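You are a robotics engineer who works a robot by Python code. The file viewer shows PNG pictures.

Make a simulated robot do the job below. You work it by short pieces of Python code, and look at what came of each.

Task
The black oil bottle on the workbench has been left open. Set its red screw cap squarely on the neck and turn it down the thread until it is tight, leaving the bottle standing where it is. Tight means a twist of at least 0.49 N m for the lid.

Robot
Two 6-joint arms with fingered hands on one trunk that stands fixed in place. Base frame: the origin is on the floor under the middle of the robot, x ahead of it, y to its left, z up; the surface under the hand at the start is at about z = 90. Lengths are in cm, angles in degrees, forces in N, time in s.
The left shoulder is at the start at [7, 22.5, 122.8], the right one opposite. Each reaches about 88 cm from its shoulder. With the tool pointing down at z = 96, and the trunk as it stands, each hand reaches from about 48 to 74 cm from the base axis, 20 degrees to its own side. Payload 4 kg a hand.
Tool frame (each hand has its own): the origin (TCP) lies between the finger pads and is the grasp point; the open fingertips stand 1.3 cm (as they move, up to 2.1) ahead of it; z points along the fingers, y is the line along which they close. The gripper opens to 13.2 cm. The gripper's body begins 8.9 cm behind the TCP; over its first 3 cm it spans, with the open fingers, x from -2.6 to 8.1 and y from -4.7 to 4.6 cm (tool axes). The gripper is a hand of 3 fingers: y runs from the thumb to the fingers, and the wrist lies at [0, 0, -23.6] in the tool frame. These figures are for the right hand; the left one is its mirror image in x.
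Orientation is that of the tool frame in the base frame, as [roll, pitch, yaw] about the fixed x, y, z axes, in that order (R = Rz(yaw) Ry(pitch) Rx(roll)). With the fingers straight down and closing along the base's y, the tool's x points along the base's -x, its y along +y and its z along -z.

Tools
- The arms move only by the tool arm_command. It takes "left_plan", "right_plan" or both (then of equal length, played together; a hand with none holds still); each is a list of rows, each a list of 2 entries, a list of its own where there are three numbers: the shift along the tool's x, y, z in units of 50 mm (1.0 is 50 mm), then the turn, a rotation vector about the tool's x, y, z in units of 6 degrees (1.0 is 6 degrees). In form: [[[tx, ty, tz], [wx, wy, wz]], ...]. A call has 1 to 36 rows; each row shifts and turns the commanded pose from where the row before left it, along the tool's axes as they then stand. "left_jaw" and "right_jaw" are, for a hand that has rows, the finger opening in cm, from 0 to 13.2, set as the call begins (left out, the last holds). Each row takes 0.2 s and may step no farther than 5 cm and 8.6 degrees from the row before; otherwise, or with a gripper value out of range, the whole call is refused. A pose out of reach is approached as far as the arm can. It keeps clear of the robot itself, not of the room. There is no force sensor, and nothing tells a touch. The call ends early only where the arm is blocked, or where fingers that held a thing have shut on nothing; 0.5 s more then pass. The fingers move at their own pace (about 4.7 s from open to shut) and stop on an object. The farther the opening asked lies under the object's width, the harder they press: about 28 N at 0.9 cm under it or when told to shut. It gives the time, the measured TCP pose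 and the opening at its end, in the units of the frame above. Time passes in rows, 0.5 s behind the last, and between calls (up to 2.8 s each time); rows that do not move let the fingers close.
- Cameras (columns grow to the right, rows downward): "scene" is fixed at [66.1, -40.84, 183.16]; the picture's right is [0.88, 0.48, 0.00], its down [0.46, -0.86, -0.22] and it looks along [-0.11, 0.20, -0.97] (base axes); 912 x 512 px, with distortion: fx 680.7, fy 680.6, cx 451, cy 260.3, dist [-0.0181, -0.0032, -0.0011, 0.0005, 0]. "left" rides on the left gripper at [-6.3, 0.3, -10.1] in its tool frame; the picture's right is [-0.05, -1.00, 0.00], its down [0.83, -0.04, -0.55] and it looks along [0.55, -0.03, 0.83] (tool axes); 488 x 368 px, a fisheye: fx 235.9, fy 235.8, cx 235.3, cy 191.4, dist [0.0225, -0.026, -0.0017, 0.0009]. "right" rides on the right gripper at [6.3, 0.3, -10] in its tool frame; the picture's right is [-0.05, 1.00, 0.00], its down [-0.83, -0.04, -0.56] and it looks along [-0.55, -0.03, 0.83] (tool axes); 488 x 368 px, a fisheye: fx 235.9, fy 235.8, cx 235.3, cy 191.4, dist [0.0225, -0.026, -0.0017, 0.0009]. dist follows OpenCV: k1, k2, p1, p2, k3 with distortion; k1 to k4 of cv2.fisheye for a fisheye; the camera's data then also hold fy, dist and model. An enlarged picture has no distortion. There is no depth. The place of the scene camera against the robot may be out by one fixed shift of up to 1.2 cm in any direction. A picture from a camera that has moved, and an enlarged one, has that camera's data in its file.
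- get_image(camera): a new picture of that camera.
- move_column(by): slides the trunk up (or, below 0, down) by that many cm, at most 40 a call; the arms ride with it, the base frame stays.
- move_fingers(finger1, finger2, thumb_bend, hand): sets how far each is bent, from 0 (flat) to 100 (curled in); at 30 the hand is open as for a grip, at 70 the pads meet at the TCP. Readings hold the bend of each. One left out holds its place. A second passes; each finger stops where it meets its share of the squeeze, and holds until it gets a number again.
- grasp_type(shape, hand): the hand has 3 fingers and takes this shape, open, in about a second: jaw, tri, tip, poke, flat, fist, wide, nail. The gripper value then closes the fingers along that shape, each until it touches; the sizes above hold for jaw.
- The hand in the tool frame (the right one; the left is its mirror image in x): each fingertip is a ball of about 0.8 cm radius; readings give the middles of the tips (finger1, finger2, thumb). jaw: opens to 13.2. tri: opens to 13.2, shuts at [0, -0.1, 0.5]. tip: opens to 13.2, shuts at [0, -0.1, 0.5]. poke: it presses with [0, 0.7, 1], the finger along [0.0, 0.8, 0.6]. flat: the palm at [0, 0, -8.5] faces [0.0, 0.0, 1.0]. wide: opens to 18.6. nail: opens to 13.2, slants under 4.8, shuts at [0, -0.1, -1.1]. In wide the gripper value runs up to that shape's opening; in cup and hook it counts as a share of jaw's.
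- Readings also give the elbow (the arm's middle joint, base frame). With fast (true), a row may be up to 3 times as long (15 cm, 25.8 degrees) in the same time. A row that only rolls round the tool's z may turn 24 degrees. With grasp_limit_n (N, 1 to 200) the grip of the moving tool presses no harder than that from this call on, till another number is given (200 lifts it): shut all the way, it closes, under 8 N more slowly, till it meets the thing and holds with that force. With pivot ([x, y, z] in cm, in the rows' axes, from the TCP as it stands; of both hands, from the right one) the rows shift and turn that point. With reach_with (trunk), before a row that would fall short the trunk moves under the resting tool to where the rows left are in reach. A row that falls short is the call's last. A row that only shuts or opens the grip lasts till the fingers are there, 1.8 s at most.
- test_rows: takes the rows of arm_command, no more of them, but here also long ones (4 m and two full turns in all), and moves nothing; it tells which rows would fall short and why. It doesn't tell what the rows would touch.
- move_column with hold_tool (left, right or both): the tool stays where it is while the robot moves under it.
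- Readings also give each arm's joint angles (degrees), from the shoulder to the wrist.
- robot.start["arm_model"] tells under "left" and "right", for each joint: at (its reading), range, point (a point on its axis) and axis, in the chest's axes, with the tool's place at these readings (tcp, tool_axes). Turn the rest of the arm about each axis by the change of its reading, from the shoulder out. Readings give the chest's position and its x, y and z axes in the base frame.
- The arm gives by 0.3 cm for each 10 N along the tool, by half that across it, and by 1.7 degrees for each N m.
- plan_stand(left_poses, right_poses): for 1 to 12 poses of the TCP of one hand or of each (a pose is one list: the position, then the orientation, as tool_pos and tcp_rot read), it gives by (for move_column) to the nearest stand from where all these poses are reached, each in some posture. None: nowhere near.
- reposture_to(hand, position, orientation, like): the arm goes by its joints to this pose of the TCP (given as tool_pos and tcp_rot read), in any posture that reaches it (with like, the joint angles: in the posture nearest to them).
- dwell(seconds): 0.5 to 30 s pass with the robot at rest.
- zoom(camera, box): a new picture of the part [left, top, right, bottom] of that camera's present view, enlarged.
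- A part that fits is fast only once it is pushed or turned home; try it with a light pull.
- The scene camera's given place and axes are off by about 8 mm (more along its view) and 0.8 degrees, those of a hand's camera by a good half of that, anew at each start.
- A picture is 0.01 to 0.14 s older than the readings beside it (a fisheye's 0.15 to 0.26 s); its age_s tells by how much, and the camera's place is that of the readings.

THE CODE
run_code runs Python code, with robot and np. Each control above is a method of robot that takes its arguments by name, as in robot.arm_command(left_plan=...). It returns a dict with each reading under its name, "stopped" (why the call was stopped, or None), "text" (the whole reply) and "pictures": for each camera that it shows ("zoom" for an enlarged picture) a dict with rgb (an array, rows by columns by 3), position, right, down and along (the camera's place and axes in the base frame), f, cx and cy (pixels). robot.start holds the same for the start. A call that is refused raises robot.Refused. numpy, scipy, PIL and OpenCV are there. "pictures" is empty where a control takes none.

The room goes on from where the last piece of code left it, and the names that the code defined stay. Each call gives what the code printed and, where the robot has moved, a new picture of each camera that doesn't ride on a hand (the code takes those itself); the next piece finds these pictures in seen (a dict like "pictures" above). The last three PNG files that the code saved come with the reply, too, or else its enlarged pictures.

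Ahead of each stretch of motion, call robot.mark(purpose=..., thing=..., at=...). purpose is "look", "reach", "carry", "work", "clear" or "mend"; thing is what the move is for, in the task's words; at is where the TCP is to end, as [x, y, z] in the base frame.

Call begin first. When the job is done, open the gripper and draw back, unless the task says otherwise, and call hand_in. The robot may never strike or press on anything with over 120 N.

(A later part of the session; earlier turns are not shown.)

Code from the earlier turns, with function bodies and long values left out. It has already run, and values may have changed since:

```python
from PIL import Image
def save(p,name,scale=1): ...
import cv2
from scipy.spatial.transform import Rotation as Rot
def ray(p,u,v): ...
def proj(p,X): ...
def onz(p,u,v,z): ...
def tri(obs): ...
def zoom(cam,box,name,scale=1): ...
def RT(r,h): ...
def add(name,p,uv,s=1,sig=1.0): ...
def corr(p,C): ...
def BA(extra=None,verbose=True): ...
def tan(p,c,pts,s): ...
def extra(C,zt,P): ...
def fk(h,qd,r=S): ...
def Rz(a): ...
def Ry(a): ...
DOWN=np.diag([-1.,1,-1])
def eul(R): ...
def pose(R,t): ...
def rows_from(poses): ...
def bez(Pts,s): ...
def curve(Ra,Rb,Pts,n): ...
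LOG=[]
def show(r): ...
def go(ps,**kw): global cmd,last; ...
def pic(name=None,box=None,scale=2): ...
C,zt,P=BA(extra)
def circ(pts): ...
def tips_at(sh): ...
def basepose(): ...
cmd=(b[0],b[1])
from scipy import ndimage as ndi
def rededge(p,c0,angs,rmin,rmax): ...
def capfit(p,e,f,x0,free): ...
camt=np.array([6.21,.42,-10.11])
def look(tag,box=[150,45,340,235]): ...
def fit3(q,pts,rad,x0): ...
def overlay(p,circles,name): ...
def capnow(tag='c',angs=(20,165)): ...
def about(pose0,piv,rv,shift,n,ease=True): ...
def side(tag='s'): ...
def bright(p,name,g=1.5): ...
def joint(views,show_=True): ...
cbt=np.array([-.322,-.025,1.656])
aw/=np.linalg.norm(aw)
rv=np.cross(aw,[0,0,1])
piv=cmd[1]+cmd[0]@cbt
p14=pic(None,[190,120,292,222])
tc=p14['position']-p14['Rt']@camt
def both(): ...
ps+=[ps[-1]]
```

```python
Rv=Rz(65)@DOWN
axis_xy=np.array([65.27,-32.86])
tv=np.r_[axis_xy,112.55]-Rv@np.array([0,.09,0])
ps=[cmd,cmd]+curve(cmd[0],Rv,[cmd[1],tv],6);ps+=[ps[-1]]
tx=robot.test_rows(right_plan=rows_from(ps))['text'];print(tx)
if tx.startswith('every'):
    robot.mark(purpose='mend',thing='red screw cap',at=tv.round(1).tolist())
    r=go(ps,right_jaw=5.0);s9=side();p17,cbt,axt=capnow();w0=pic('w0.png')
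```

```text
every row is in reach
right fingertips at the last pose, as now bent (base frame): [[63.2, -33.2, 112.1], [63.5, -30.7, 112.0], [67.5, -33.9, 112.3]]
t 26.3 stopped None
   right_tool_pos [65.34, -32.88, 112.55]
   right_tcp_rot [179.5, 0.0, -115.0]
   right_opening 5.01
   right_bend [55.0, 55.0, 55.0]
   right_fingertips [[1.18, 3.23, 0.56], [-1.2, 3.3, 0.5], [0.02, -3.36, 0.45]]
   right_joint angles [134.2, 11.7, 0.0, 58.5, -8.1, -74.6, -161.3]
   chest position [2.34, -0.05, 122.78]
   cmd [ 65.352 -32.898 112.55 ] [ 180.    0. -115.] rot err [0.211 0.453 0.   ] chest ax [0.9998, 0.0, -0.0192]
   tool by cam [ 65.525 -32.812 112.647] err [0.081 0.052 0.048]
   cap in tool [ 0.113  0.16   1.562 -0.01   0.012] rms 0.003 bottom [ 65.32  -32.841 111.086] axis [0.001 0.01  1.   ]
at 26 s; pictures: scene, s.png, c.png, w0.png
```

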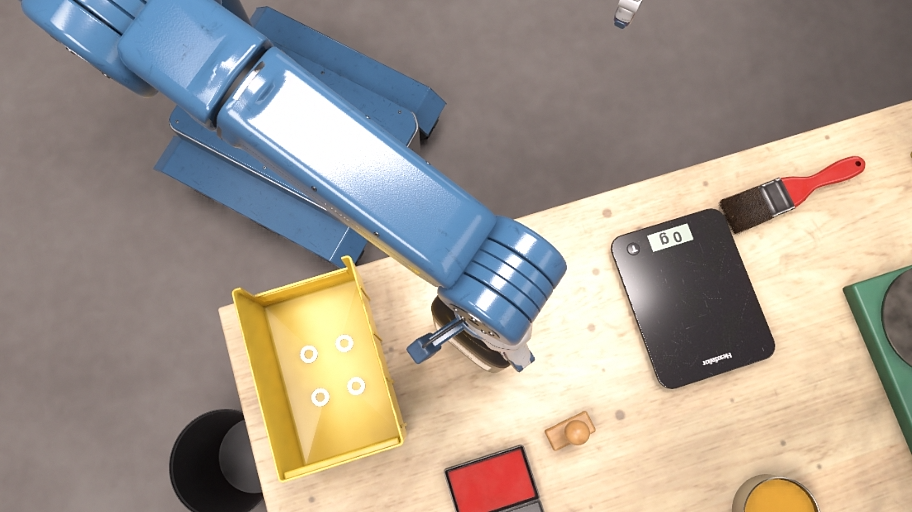

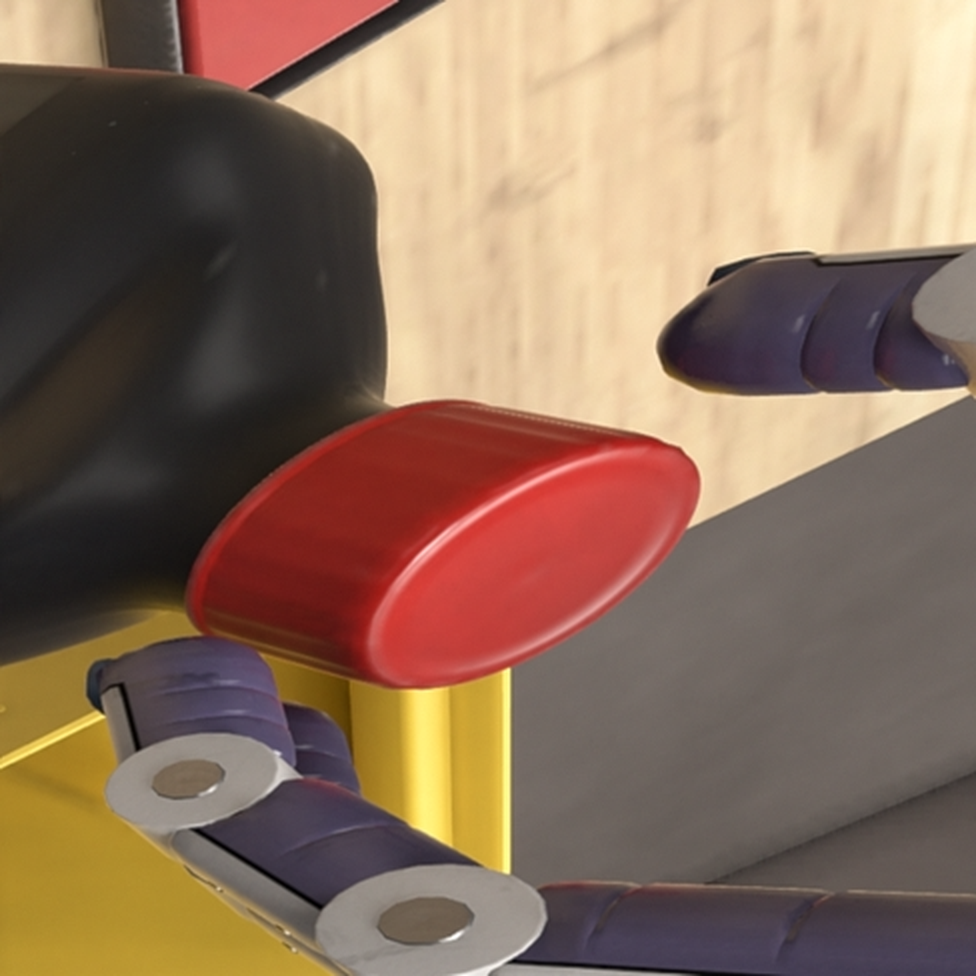

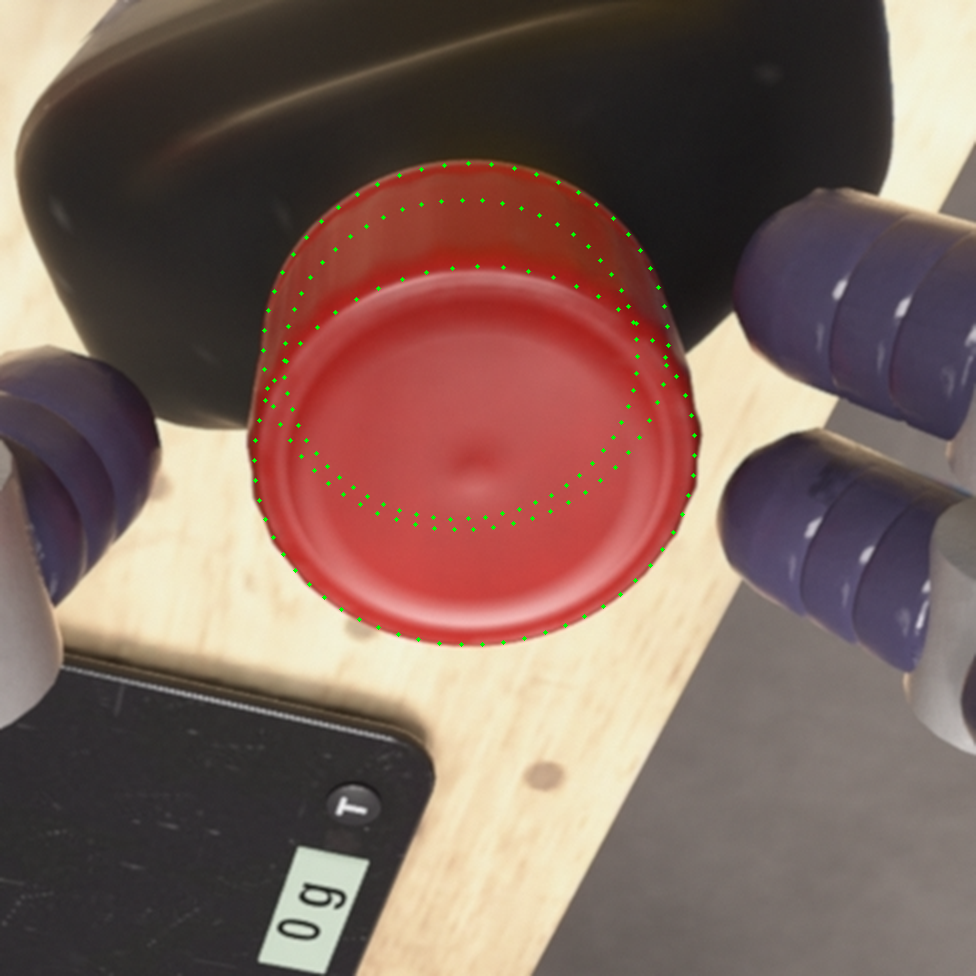

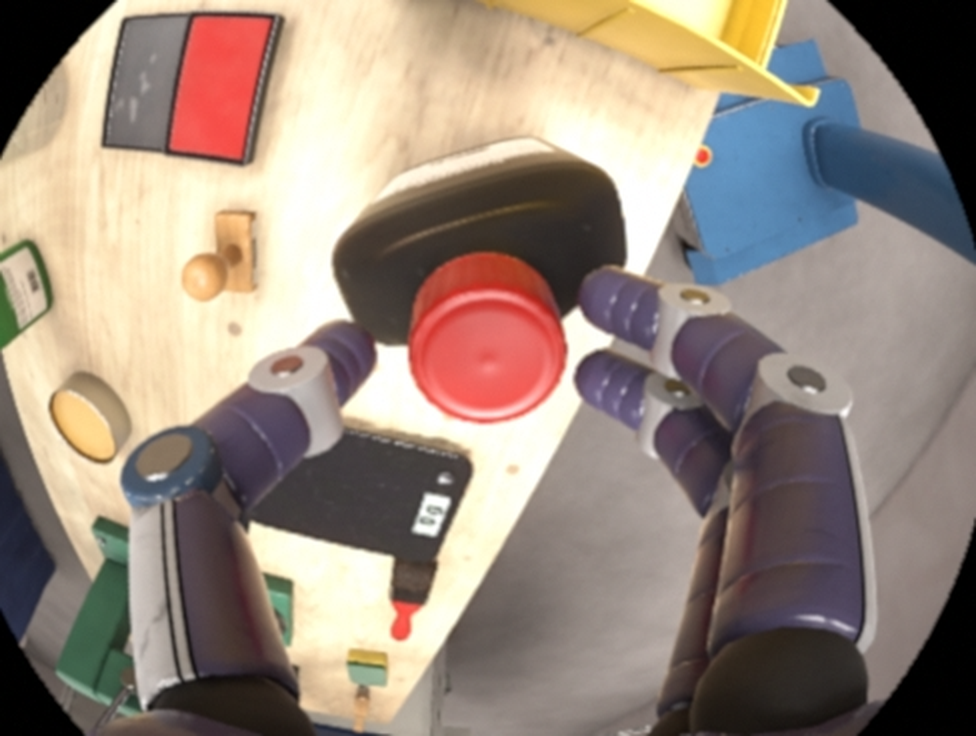

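```python
def lview():
    p=robot.zoom(camera='left',box=[380,85,470,165])['pictures']['zoom'];p['cam']='left';p['Rt']=RT(last,'left')[0];return p
LV0=lview();save(LV0,'lv0.png',2)
q0=corr(LV0,C)
ea_=np.array([np.cos(np.radians(-11)),np.sin(np.radians(-11)),0]);eb_=np.array([-ea_[1],ea_[0],0])
ctr=np.array([65.3,-32.85,0])
G=np.array([ctr+ea_*a+eb_*(3.0-.015*a*a)+[0,0,h] for a in np.arange(-4.6,4.61,.1) for h in np.arange(96,103.5,.1)])
im=np.array(Image.open('lv0.png'))
for u,v in proj(q0,G[::23])*2: cv2.circle(im,(int(u),int(v)),1,(0,255,0),-1)
Image.fromarray(im).save('lv0.png')
```

```text
at 26 s; pictures: lv0.png
```

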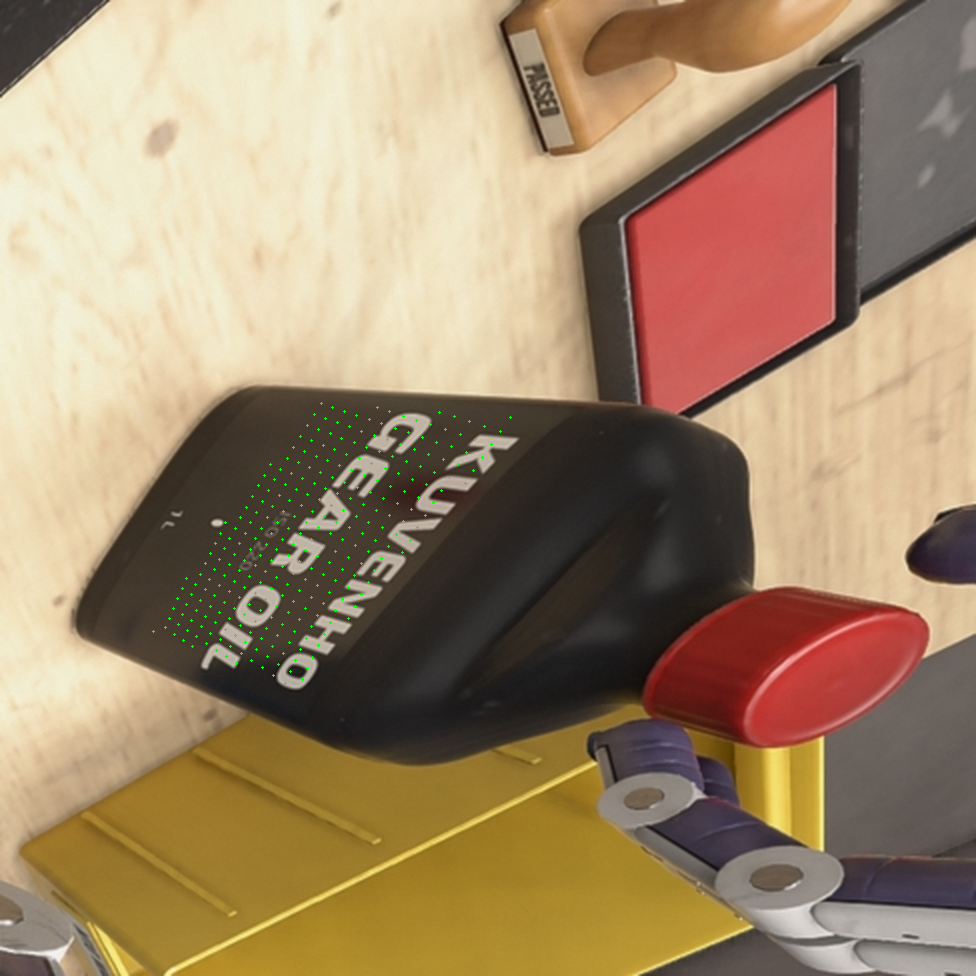

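```python
from scipy.optimize import minimize
G=np.array([ctr+ea_*a+eb_*(3.0-.015*a*a)+[0,0,h] for a in np.arange(-4.8,4.5,.12) for h in np.arange(97.8,104,.12)])
def gray(p): return ndi.gaussian_filter(p['rgb'].astype(float).mean(2),1.2)
def samp(g,uv):
    s=ndi.map_coordinates(g,[uv[:,1],uv[:,0]],order=1);s=s-s.mean();return s/np.linalg.norm(s)
T0=samp(gray(LV0),proj(q0,G))
def byaw(name=None):
    p=lview();g=gray(p);best=(-1,)
    if name: save(p,name,2)
    for y in np.arange(-40,11,2.):
        uv=proj(q0,(G-ctr)@Rz(y).T+ctr)
        for du in range(-9,10,3):
            for dv in range(-9,10,3):
                s=samp(g,uv+[du,dv])@T0
                if s>best[0]: best=(s,y,du,dv)
    x0=np.array(best[1:],float)
    o=minimize(lambda x:-samp(g,proj(q0,(G-ctr)@Rz(x[0]).T+ctr)+x[1:])@T0,x0,method='Nelder-Mead',options=dict(initial_simplex=np.vstack([x0,x0+np.eye(3)])))
    print('   BOTTLE yaw,du,dv',o.x,'ncc',round(-o.fun,3));return o.x[0],-o.fun
byaw()
def circum(r):
    t=np.array(r['right_fingertips'])[:,:2].copy();t[:,0]=[1.2,-1.2,0];return circ(t)[0]
TURN=0
def turn(deg,dz,n,**kw):
    global TURN
    pv=cmd[1]+cmd[0]@np.r_[gc,0]
    w=np.ones(n)
    if n>=5: w[0]=w[-1]=.5
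    e=np.r_[0,np.cumsum(w)]/w.sum()
    ps=[(Rz(-deg*u)@cmd[0],pv+Rz(-deg*u)@(cmd[1]-pv)+[0,0,dz*u]) for u in e]
    tx=robot.test_rows(right_plan=rows_from(ps))['text']
    assert tx.startswith('every'),tx
    r=go(ps,**kw);TURN+=deg;print('   TURN',TURN);return r
robot.mark(purpose='work',thing='red screw cap',at=(cmd[1]-[0,0,.4]).round(1).tolist())
t2=cmd[1]+cmd[0]@np.array([.06,.1,0])
r=go([cmd]+[(cmd[0],t2)]*5,right_jaw=0);print(circum(r));byaw()
p18,cbt,axt=capnow()
```

```text
BOTTLE yaw,du,dv [-0.002  0.     0.002] ncc 1.0
t 27.7 stopped None
   right_tool_pos [65.29, -32.89, 112.51]
   right_tcp_rot [179.4, 0.0, -115.0]
   right_opening 3.19
   right_bend [61.0, 60.0, 61.0]
   right_fingertips [[1.16, 2.41, 0.47], [-1.16, 2.45, 0.49], [0.02, -2.22, 0.41]]
   right_joint angles [134.2, 11.8, 0.0, 58.7, -8.2, -74.6, -161.4]
   chest position [2.36, -0.01, 122.83]
   cmd [ 65.236 -32.91  112.55 ] [ 180.    0. -115.] rot err [0.254 0.544 0.   ] chest ax [0.9998, 0.0, -0.0195]
[-0.036  0.26   2.48 ]
   BOTTLE yaw,du,dv [-0.05  -0.395  0.59 ] ncc 0.999
   tool by cam [ 65.489 -32.945 112.416] err [ 0.154 -0.007 -0.087]
   cap in tool [-0.001  0.165  1.448 -0.019  0.023] rms 0.004 bottom [ 65.327 -32.868 110.97 ] axis [-0.004  0.022  1.   ]
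at 28 s; pictures: scene, c.png
```

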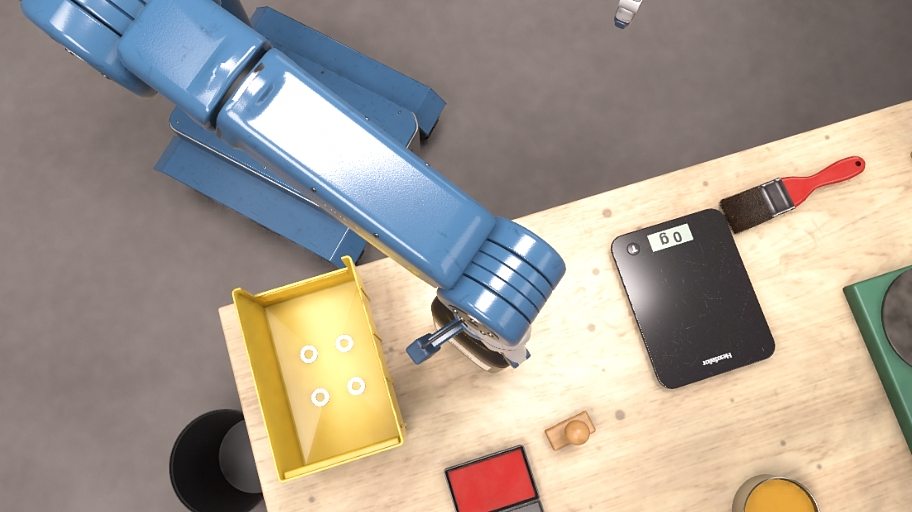

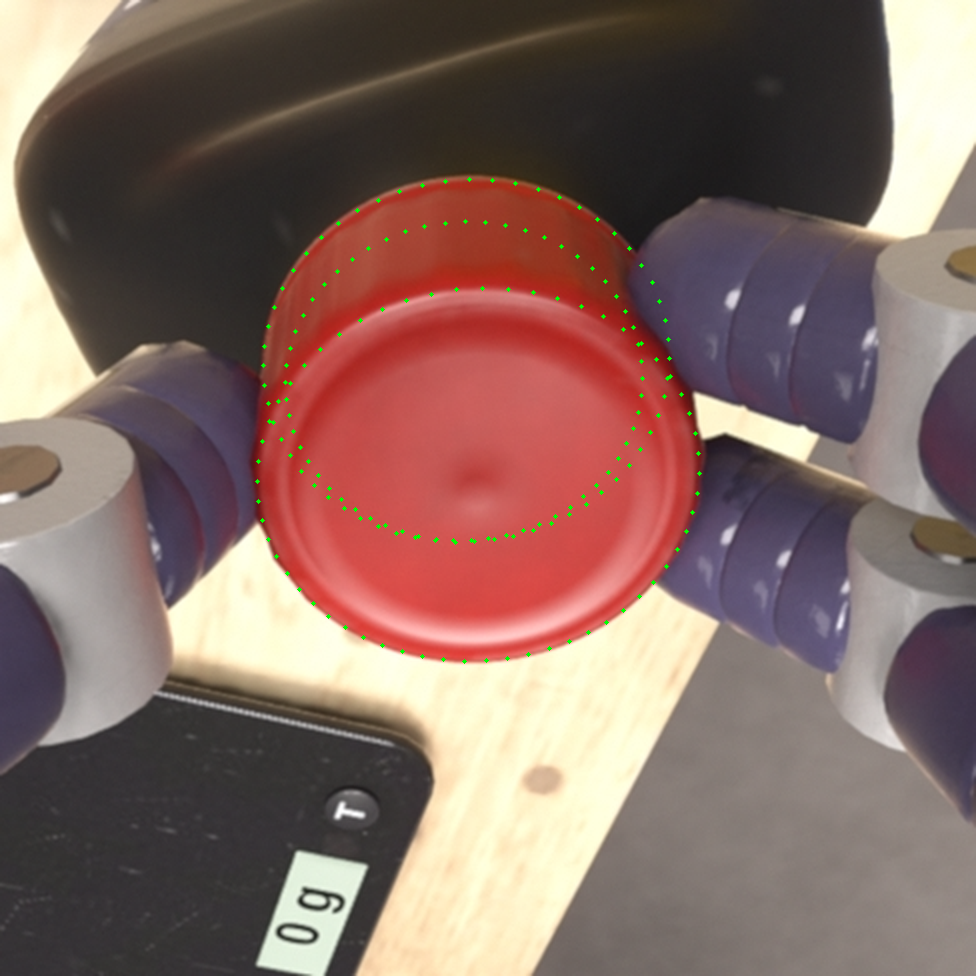

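```python
gc=np.array([-.02,.22])
turn(24,-.3,3);y,c_=byaw()
if y>-3 and c_>.8:
    turn(156,-.2,20);y,c_=byaw('lv.png')
p19,cbt,axt=capnow();s10=side()
```

```text
t 28.7 stopped None
   right_tool_pos [65.1, -32.94, 112.39]
   right_tcp_rot [179.6, -0.3, -138.9]
   right_opening 3.18
   right_bend [61.0, 60.0, 61.0]
   right_fingertips [[1.16, 2.41, 0.47], [-1.16, 2.45, 0.49], [0.02, -2.22, 0.41]]
   right_joint angles [134.4, 11.8, 0.0, 59.2, -8.4, -74.2, -137.4]
   chest position [2.3, 0.06, 122.68]
   cmd [ 65.174 -32.978 112.25 ] [-180.    0. -139.] rot err [0.105 0.489 0.099] chest ax [0.9998, 0.0, -0.0185]
   TURN 24
   BOTTLE yaw,du,dv [-4.593 -1.508  1.758] ncc 0.987
   tool by cam [ 65.199 -32.916 112.375] err [-0.024  0.05   0.132]
   cap in tool [ 0.062  0.189  1.441 -0.041  0.028] rms 0.005 bottom [ 65.016 -32.811 110.936] axis [0.021 0.046 0.999]
at 29 s; pictures: scene, c.png, s.png
```

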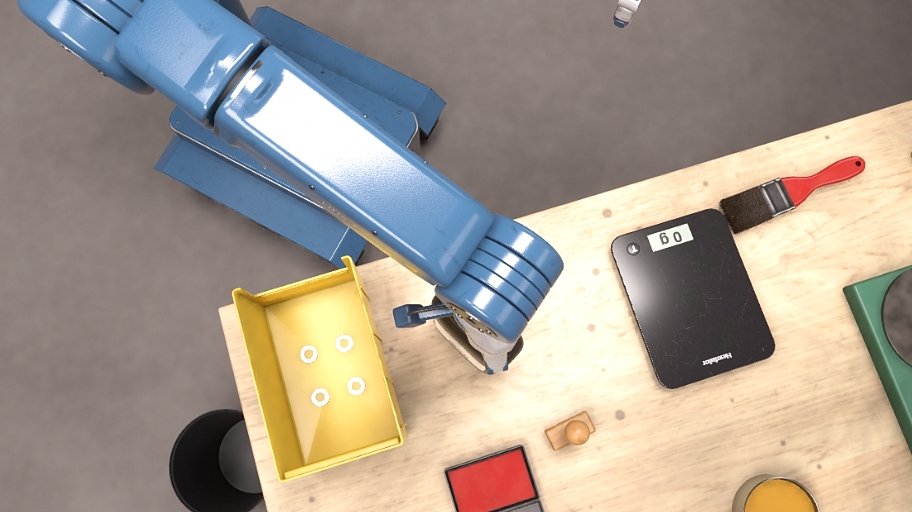

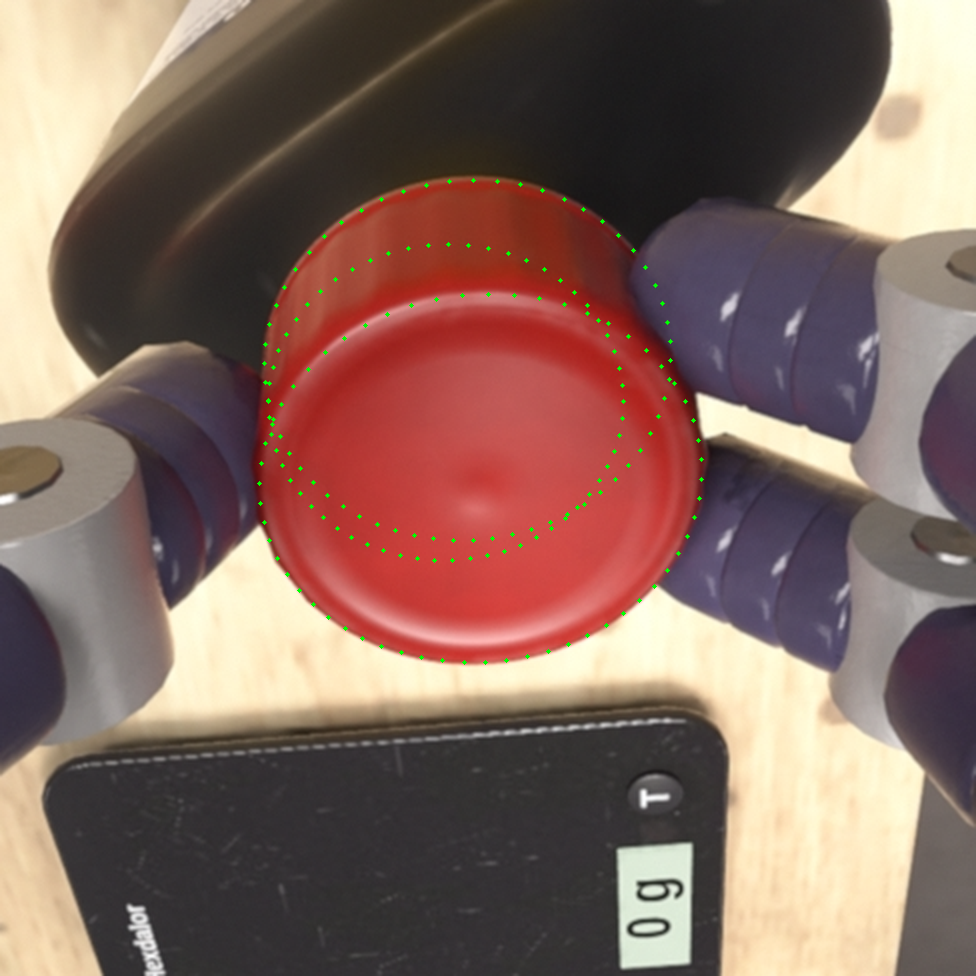

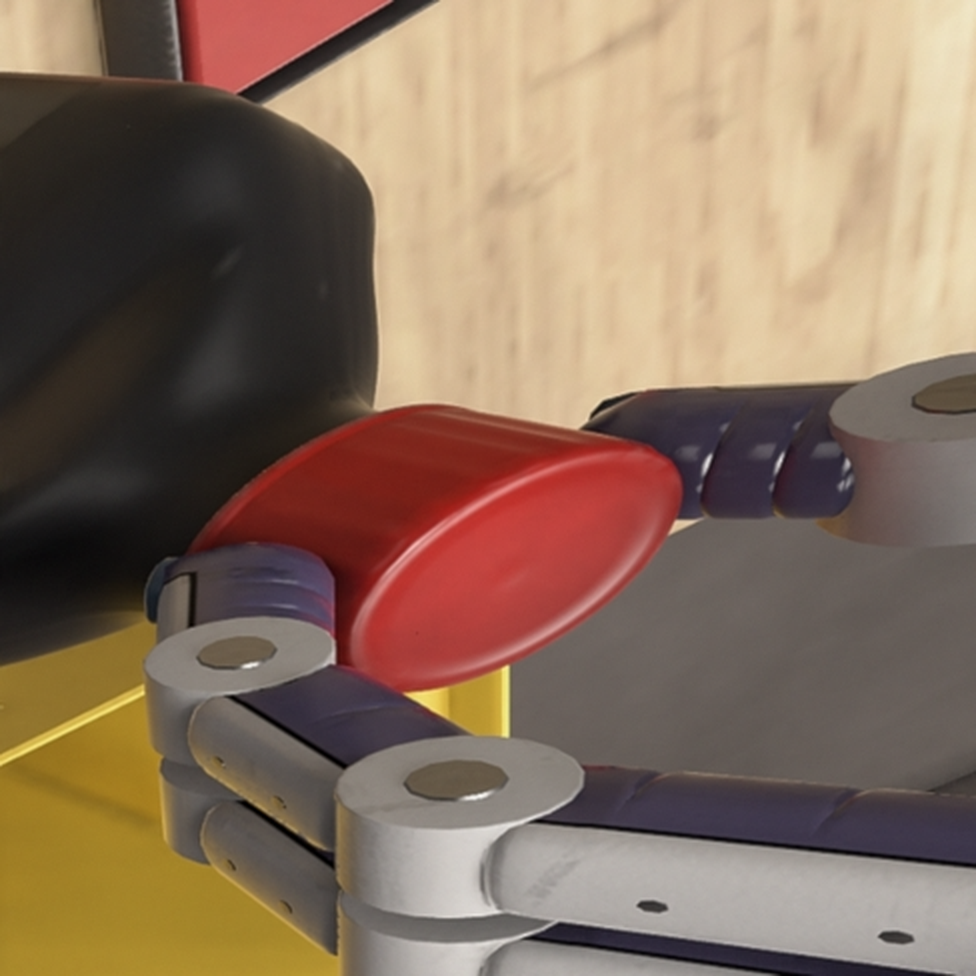

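```python
def turn(deg,dz,n,pre=None,sh=(0,0),**kw):
    global TURN
    ps=[cmd]
    if pre is not None: ps+=[(cmd[0],cmd[1]+np.array(pre)*u) for u in (.5,1)]
    c0=ps[-1];pv=c0[1]+c0[0]@np.r_[gc,0]
    w=np.ones(n)
    if n>=5: w[0]=w[-1]=.5
    e=np.cumsum(w)/w.sum()
    ps+=[(Rz(-deg*u)@c0[0],pv+Rz(-deg*u)@(c0[1]-pv)+np.r_[sh,dz]*u) for u in e]
    tx=robot.test_rows(right_plan=rows_from(ps))['text']
    assert tx.startswith('every'),tx
    r=go(ps,**kw);TURN+=deg;print('   TURN',TURN);return r
turn(24,-.03,3,pre=[.17,-.1,-.4]);y1,c_=byaw('lv.png')
p19,cbt,axt=capnow();s10=side()
```

```text
t 30.3 stopped None
   right_tool_pos [65.19, -33.14, 112.28]
   right_tcp_rot [179.6, -0.3, -163.0]
   right_opening 3.24
   right_bend [60.0, 60.0, 61.0]
   right_fingertips [[1.15, 2.39, 0.51], [-1.16, 2.45, 0.49], [0.08, -2.11, 0.29]]
   right_joint angles [134.0, 12.2, 0.0, 58.8, -8.4, -74.2, -113.5]
   chest position [2.23, 0.05, 122.84]
   cmd [ 65.26  -33.115 111.82 ] [-180.    0. -163.] rot err [ 0.295  0.404 -0.001] chest ax [0.9999, 0.0, -0.0171]
   TURN 48
   BOTTLE yaw,du,dv [-5.183  0.924 -1.474] ncc 0.991
   tool by cam [ 64.95  -33.154 112.365] err [-0.19  -0.032  0.502]
   cap in tool [ 0.035  0.176  1.371 -0.015  0.022] rms 0.005 bottom [ 64.855 -32.989 110.996] axis [0.015 0.021 1.   ]
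at 30 s; pictures: scene, lv.png, c.png, s.png
```

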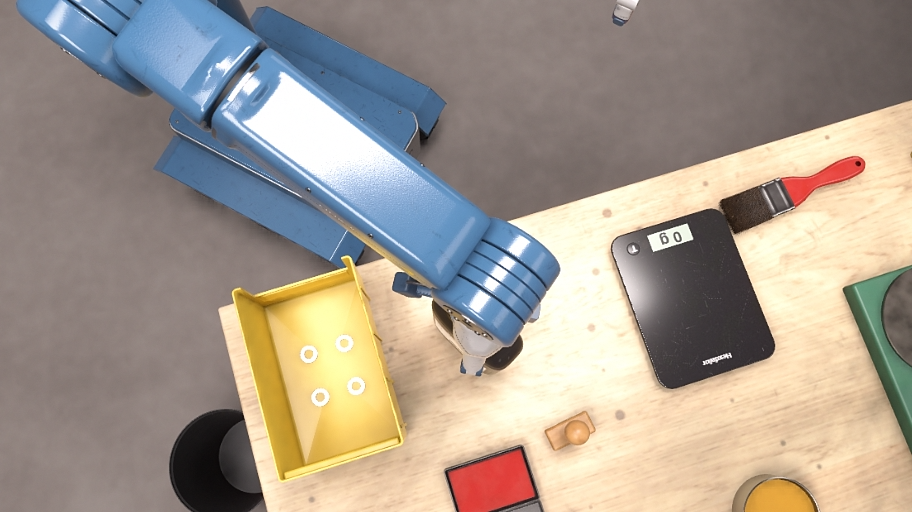

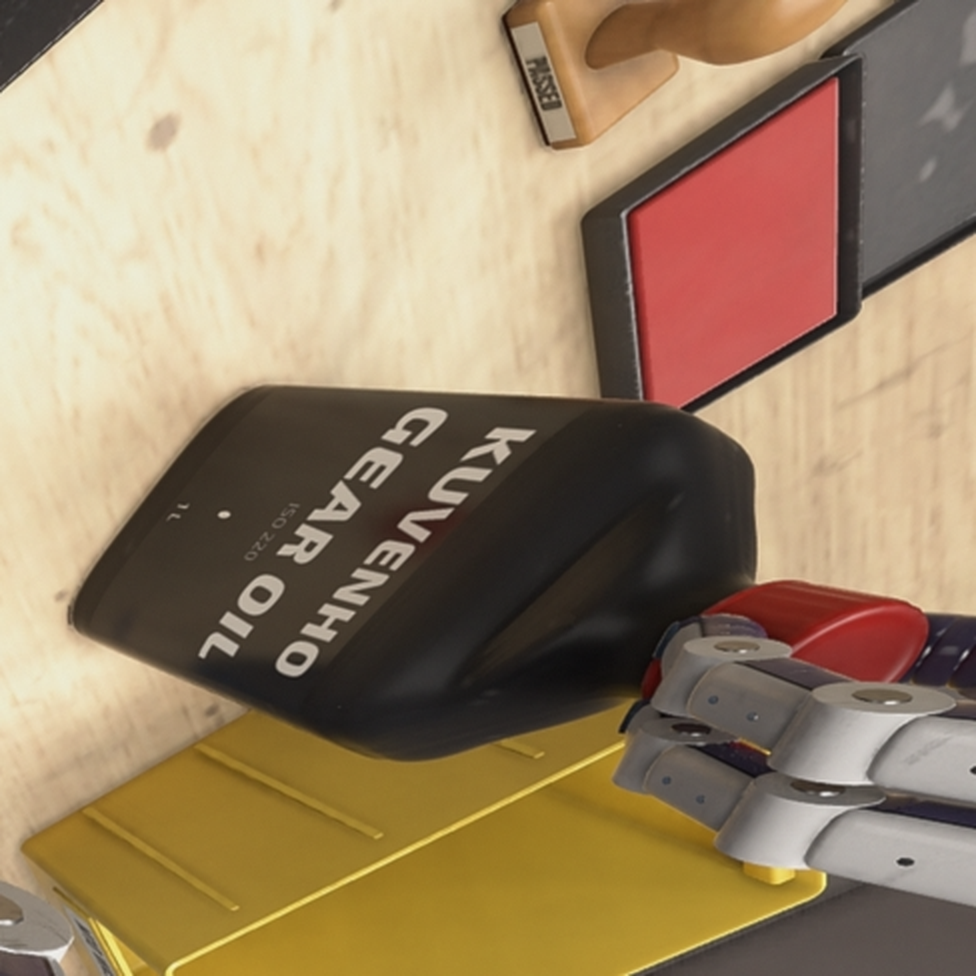

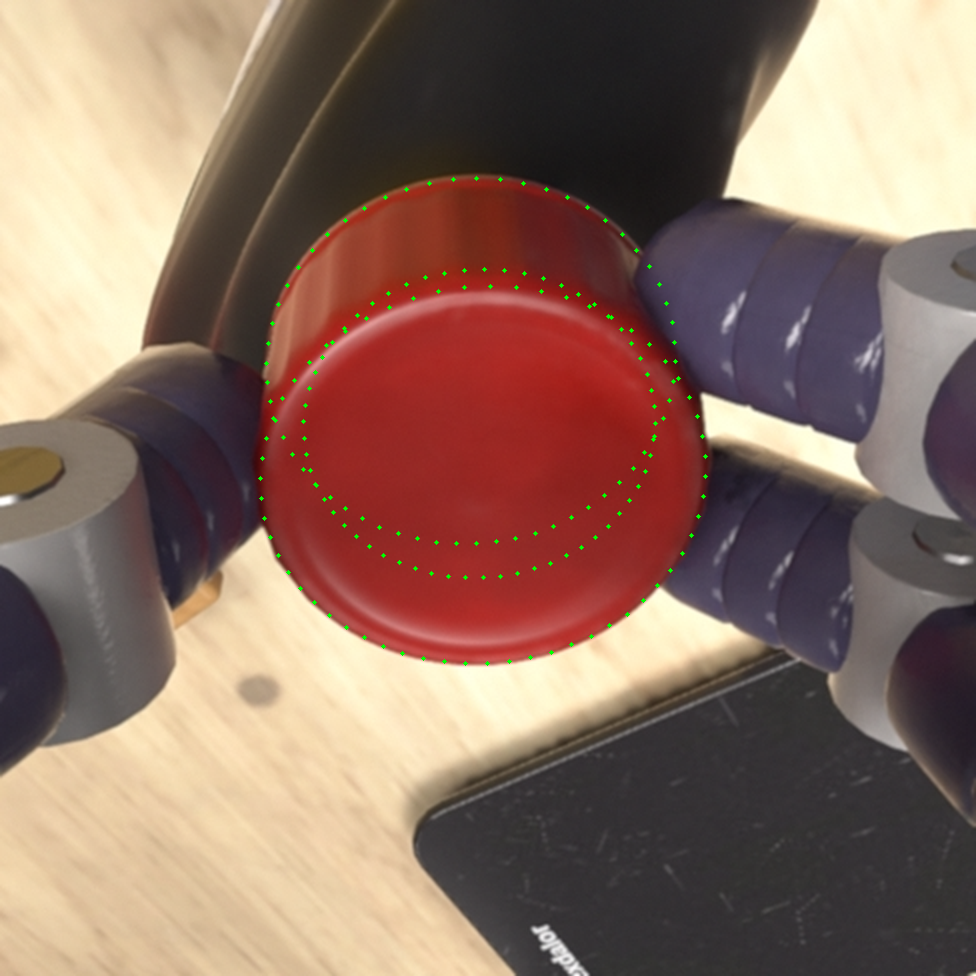

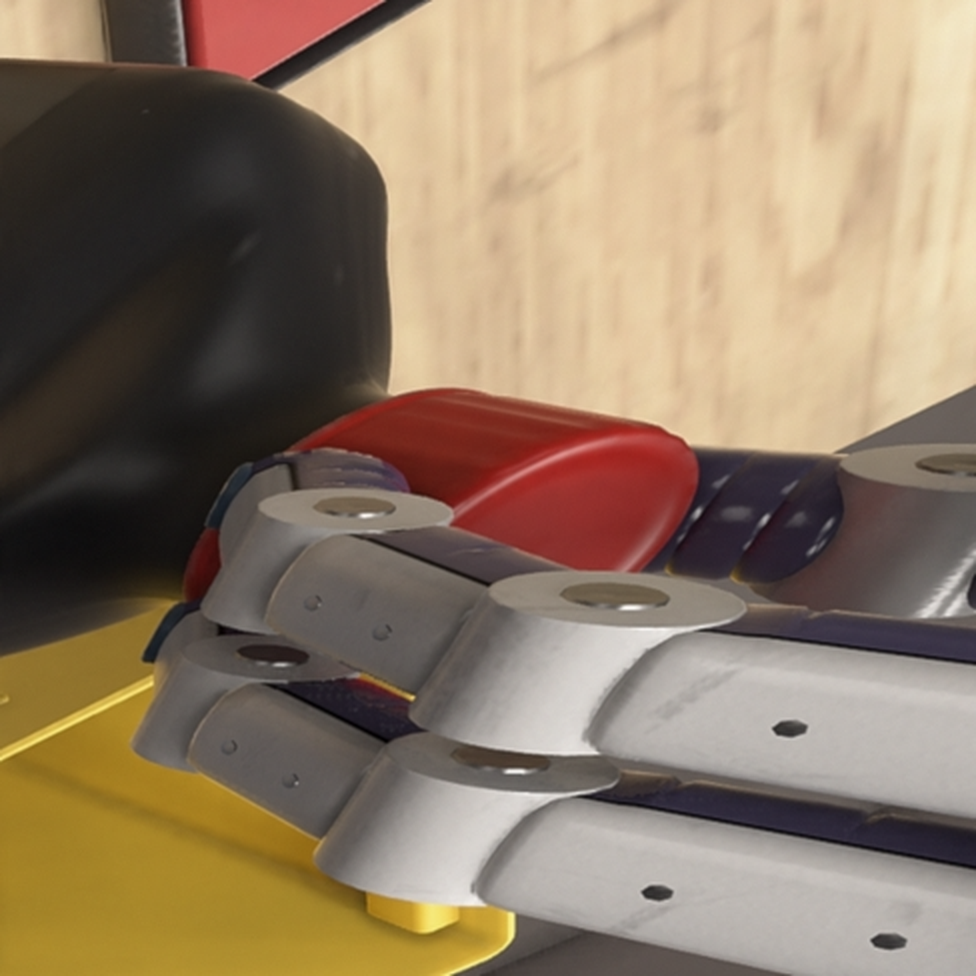

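```python
yp=y1
for d,n in ((60,8),(60,8),(42,6)):
    turn(d,-.4*d/360,n);y,c_=byaw('lv.png');p19,cbt,axt=capnow()
    ye=np.degrees(Rot.from_matrix(RT(last,'right')[0]@cmd[0].T).as_rotvec())[2]
    if y<yp-2.5 or c_<.8 or ye>.6 or last['stopped']: break
    yp=y
s10=side()
```

```text
t 32.2 stopped None
   right_tool_pos [64.98, -32.98, 112.37]
   right_tcp_rot [179.8, -0.2, 137.0]
   right_opening 3.28
   right_bend [61.0, 60.0, 61.0]
   right_fingertips [[1.15, 2.39, 0.51], [-1.15, 2.49, 0.34], [0.08, -2.11, 0.29]]
   right_joint angles [135.0, 12.2, 0.0, 60.7, -8.5, -72.9, -53.3]
   chest position [2.28, 0.03, 122.84]
   cmd [ 65.05  -33.046 111.753] [180.   0. 137.] rot err [ 0.283  0.01  -0.   ] chest ax [0.9998, 0.0, -0.0176]
   TURN 108
   BOTTLE yaw,du,dv [-5.831  1.868 -2.246] ncc 0.989
   tool by cam [ 64.883 -32.842 112.357] err [-0.118  0.135  0.61 ]
   cap in tool [ 3.391  0.665 -8.667  0.412 -0.009] rms 0.012 bottom [ 62.859 -30.086 121.038] axis [-0.284  0.249  0.926]
t 34.2 stopped None
   right_tool_pos [65.01, -32.66, 112.22]
   right_tcp_rot [179.8, 0.2, 76.9]
   right_opening 3.27
   right_bend [61.0, 60.0, 61.0]
   right_fingertips [[1.15, 2.39, 0.51], [-1.15, 2.49, 0.34], [0.08, -2.11, 0.29]]
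   right_joint angles [135.2, 11.7, 0.0, 61.1, -8.6, -72.4, 7.3]
   chest position [2.16, -0.01, 122.87]
   cmd [ 65.005 -32.83  111.687] [-180.    0.   77.] rot err [-0.24 -0.15 -0.1 ] chest ax [0.9998, 0.0, -0.0177]
   TURN 168
   BOTTLE yaw,du,dv [-7.468  2.103 -3.041] ncc 0.987
   tool by cam [ 64.92  -32.456 112.34 ] err [-0.04   0.272  0.594]
   cap in tool [ 3.543  0.469 -8.59   0.32  -0.059] rms 0.02 bottom [ 66.158 -29.075 120.919] axis [0.012 0.313 0.95 ]
t 35.8 stopped None
   right_tool_pos [65.23, -32.53, 112.2]
   right_tcp_rot [179.9, 0.1, 34.9]
   right_opening 3.27
   right_bend [61.0, 60.0, 61.0]
   right_fingertips [[1.15, 2.39, 0.51], [-1.15, 2.49, 0.34], [0.08, -2.11, 0.29]]
   right_joint angles [134.6, 11.5, 0.0, 60.3, -8.4, -72.9, 49.2]
   chest position [2.17, 0.02, 122.87]
   cmd [ 65.105 -32.707 111.64 ] [180.   0.  35.] rot err [-0.139  0.025 -0.1  ] chest ax [0.9998, 0.0, -0.0179]
   TURN 210
   BOTTLE yaw,du,dv [-8.46   3.416 -3.425] ncc 0.984
   tool by cam [ 65.202 -32.343 112.18 ] err [0.111 0.271 0.55 ]
   cap in tool [ 3.547  0.57  -8.539  0.313 -0.036] rms 0.02 bottom [ 68.441 -30.761 120.714] axis [0.225 0.201 0.953]
at 36 s; pictures: scene, lv.png, c.png, s.png
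```

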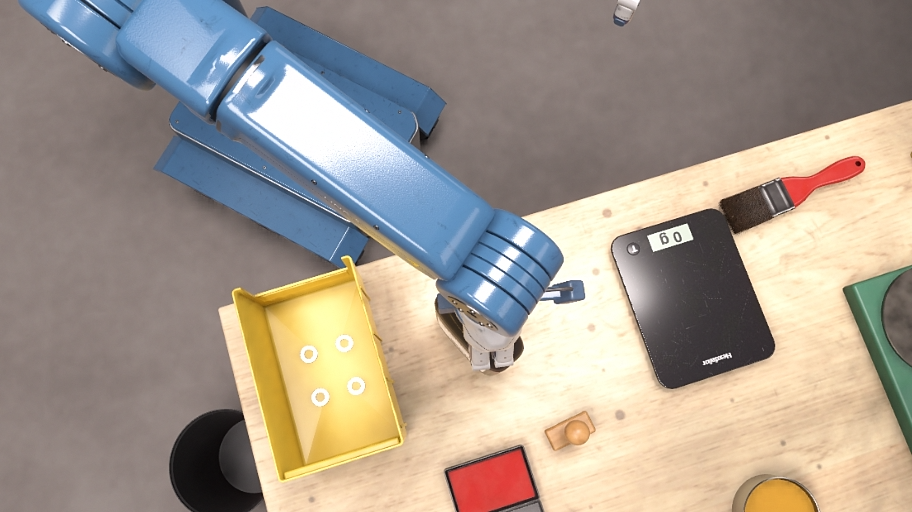

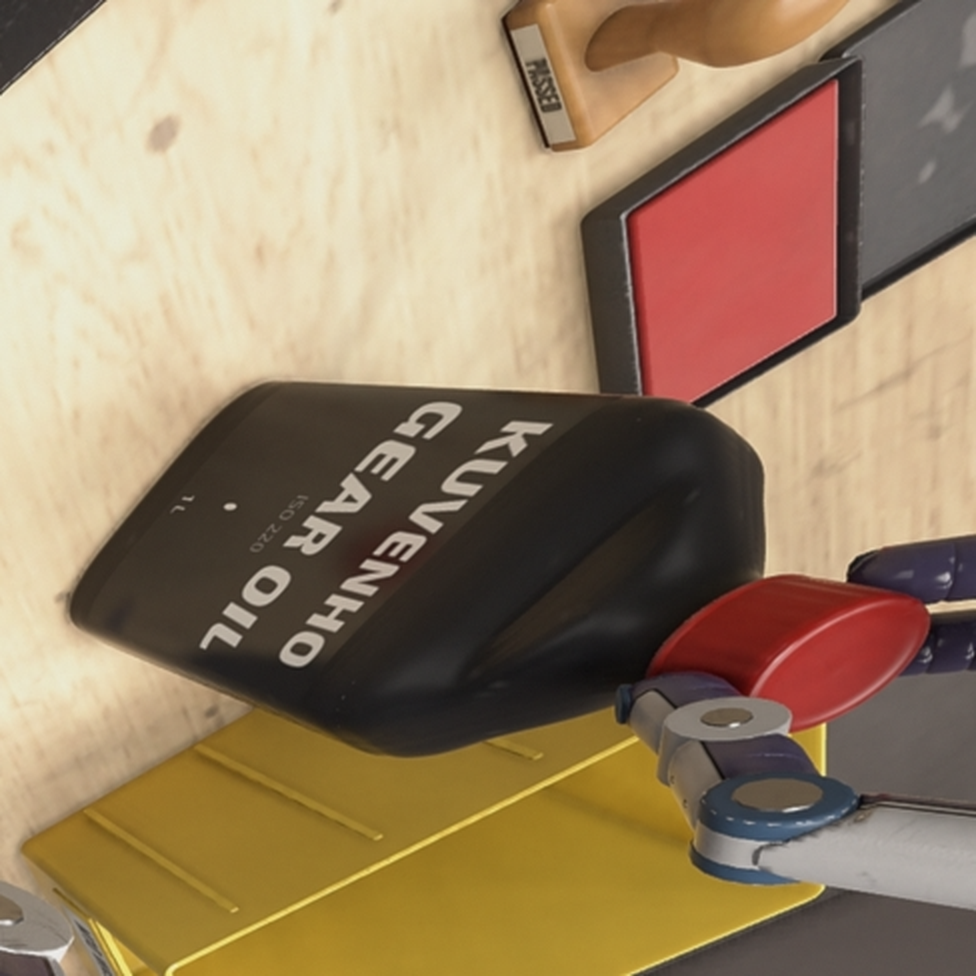

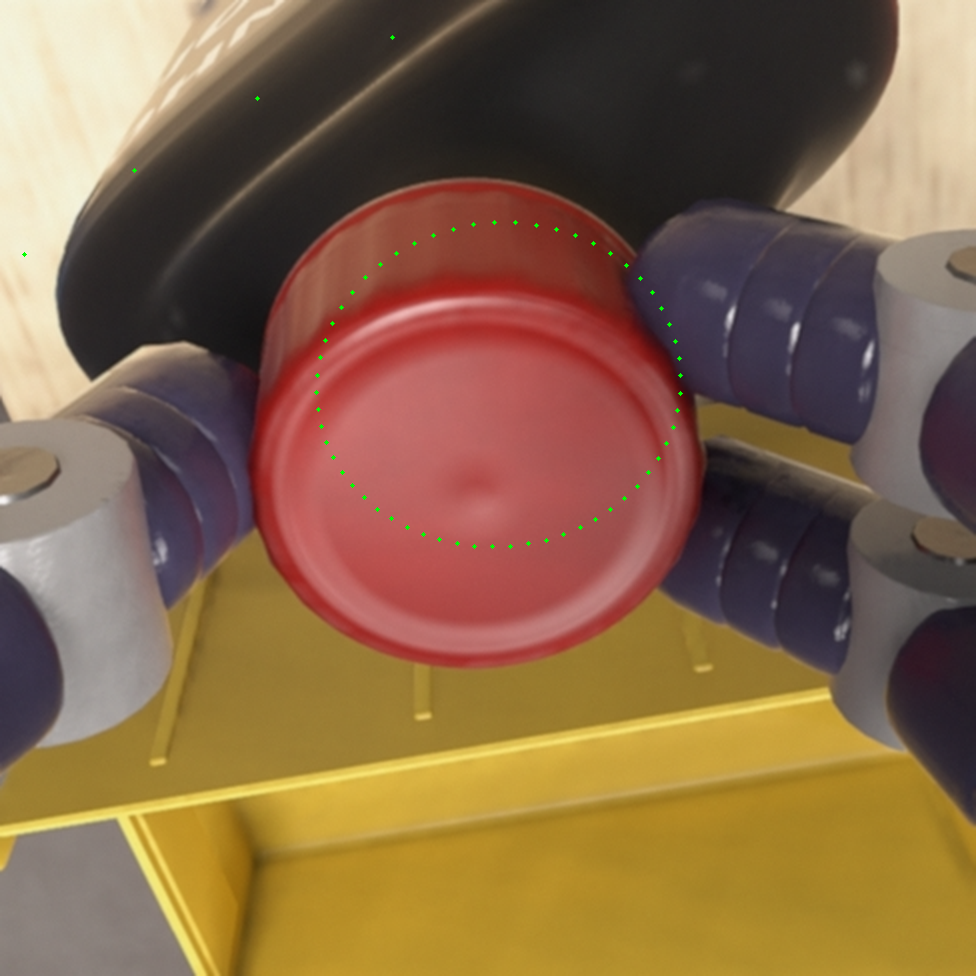

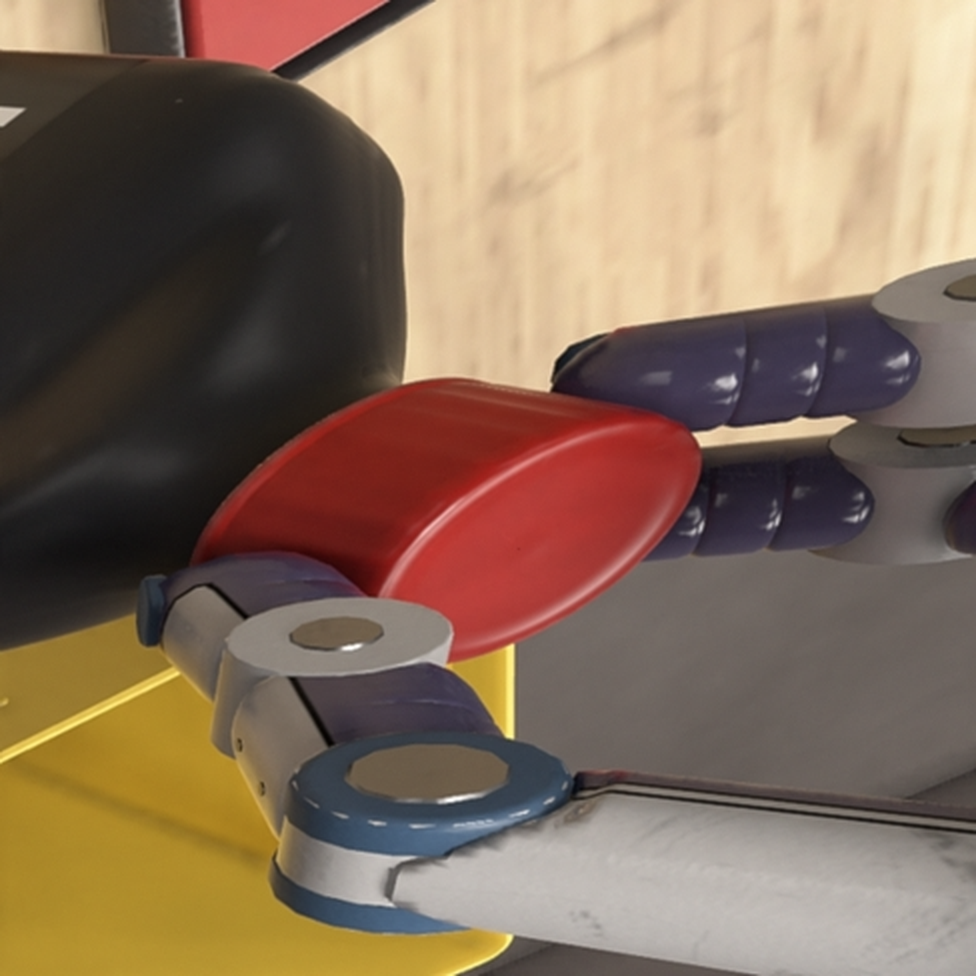

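```python
def yerr(): return np.degrees(Rot.from_matrix(RT(last,'right')[0]@cmd[0].T).as_rotvec())[2]
PICS=[]
yp=y
for i,(d,dz) in enumerate(((20,-.2),(20,-.03),(19,-.02),(19,-.02),(19,-.02),(18,-.02))):
    turn(d,dz,3);y,c_=byaw('lv.png');pp=pic('c.png',[190,110,300,220]);PICS.append((TURN,pp))
    if y<yp-2.5 or c_<.8 or yerr()>.35 or last['stopped']: break
    yp=y
s11=side()
```

```text
t 36.8 stopped None
   right_tool_pos [65.33, -32.53, 112.01]
   right_tcp_rot [179.6, 0.0, 14.8]
   right_opening 3.27
   right_bend [61.0, 60.0, 61.0]
   right_fingertips [[1.15, 2.39, 0.51], [-1.15, 2.49, 0.34], [0.08, -2.11, 0.29]]
   right_joint angles [134.7, 11.4, 0.0, 60.5, -8.5, -72.5, 69.4]
   chest position [2.18, 0.01, 122.87]
   cmd [ 65.177 -32.681 111.44 ] [180.   0.  15.] rot err [-0.387 -0.103 -0.2  ] chest ax [0.9998, 0.0, -0.018]
   TURN 230
   BOTTLE yaw,du,dv [-10.032   2.456  -2.86 ] ncc 0.987
t 37.8 stopped None
   right_tool_pos [65.29, -32.5, 111.99]
   right_tcp_rot [180.0, -0.2, -5.1]
   right_opening 3.27
   right_bend [61.0, 60.0, 61.0]
   right_fingertips [[1.15, 2.39, 0.51], [-1.15, 2.49, 0.34], [0.08, -2.11, 0.29]]
   right_joint angles [134.2, 11.4, 0.0, 59.7, -8.1, -72.9, 89.1]
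   chest position [2.14, 0.0, 122.87]
   cmd [ 65.254 -32.682 111.41 ] [180.   0.  -5.] rot err [-0.018 -0.199 -0.1  ] chest ax [0.9998, 0.0, -0.0176]
   TURN 250
   BOTTLE yaw,du,dv [-10.986   2.933  -3.927] ncc 0.985
t 38.9 stopped None
   right_tool_pos [65.43, -32.72, 112.08]
   right_tcp_rot [179.8, 0.3, -23.9]
   right_opening 3.27
   right_bend [61.0, 60.0, 61.0]
   right_fingertips [[1.27, 2.35, 0.39], [-1.15, 2.49, 0.34], [0.04, -2.2, 0.42]]
   right_joint angles [133.8, 11.5, 0.0, 58.9, -8.2, -73.8, 107.7]
   chest position [2.15, -0.04, 122.87]
   cmd [ 65.322 -32.706 111.39 ] [180.   0. -24.] rot err [-0.061  0.355  0.101] chest ax [0.9998, 0.0, -0.0177]
   TURN 269
   BOTTLE yaw,du,dv [-19.852   2.505  -0.335] ncc 0.985
at 39 s; pictures: scene, lv.png, c.png, s.png
```

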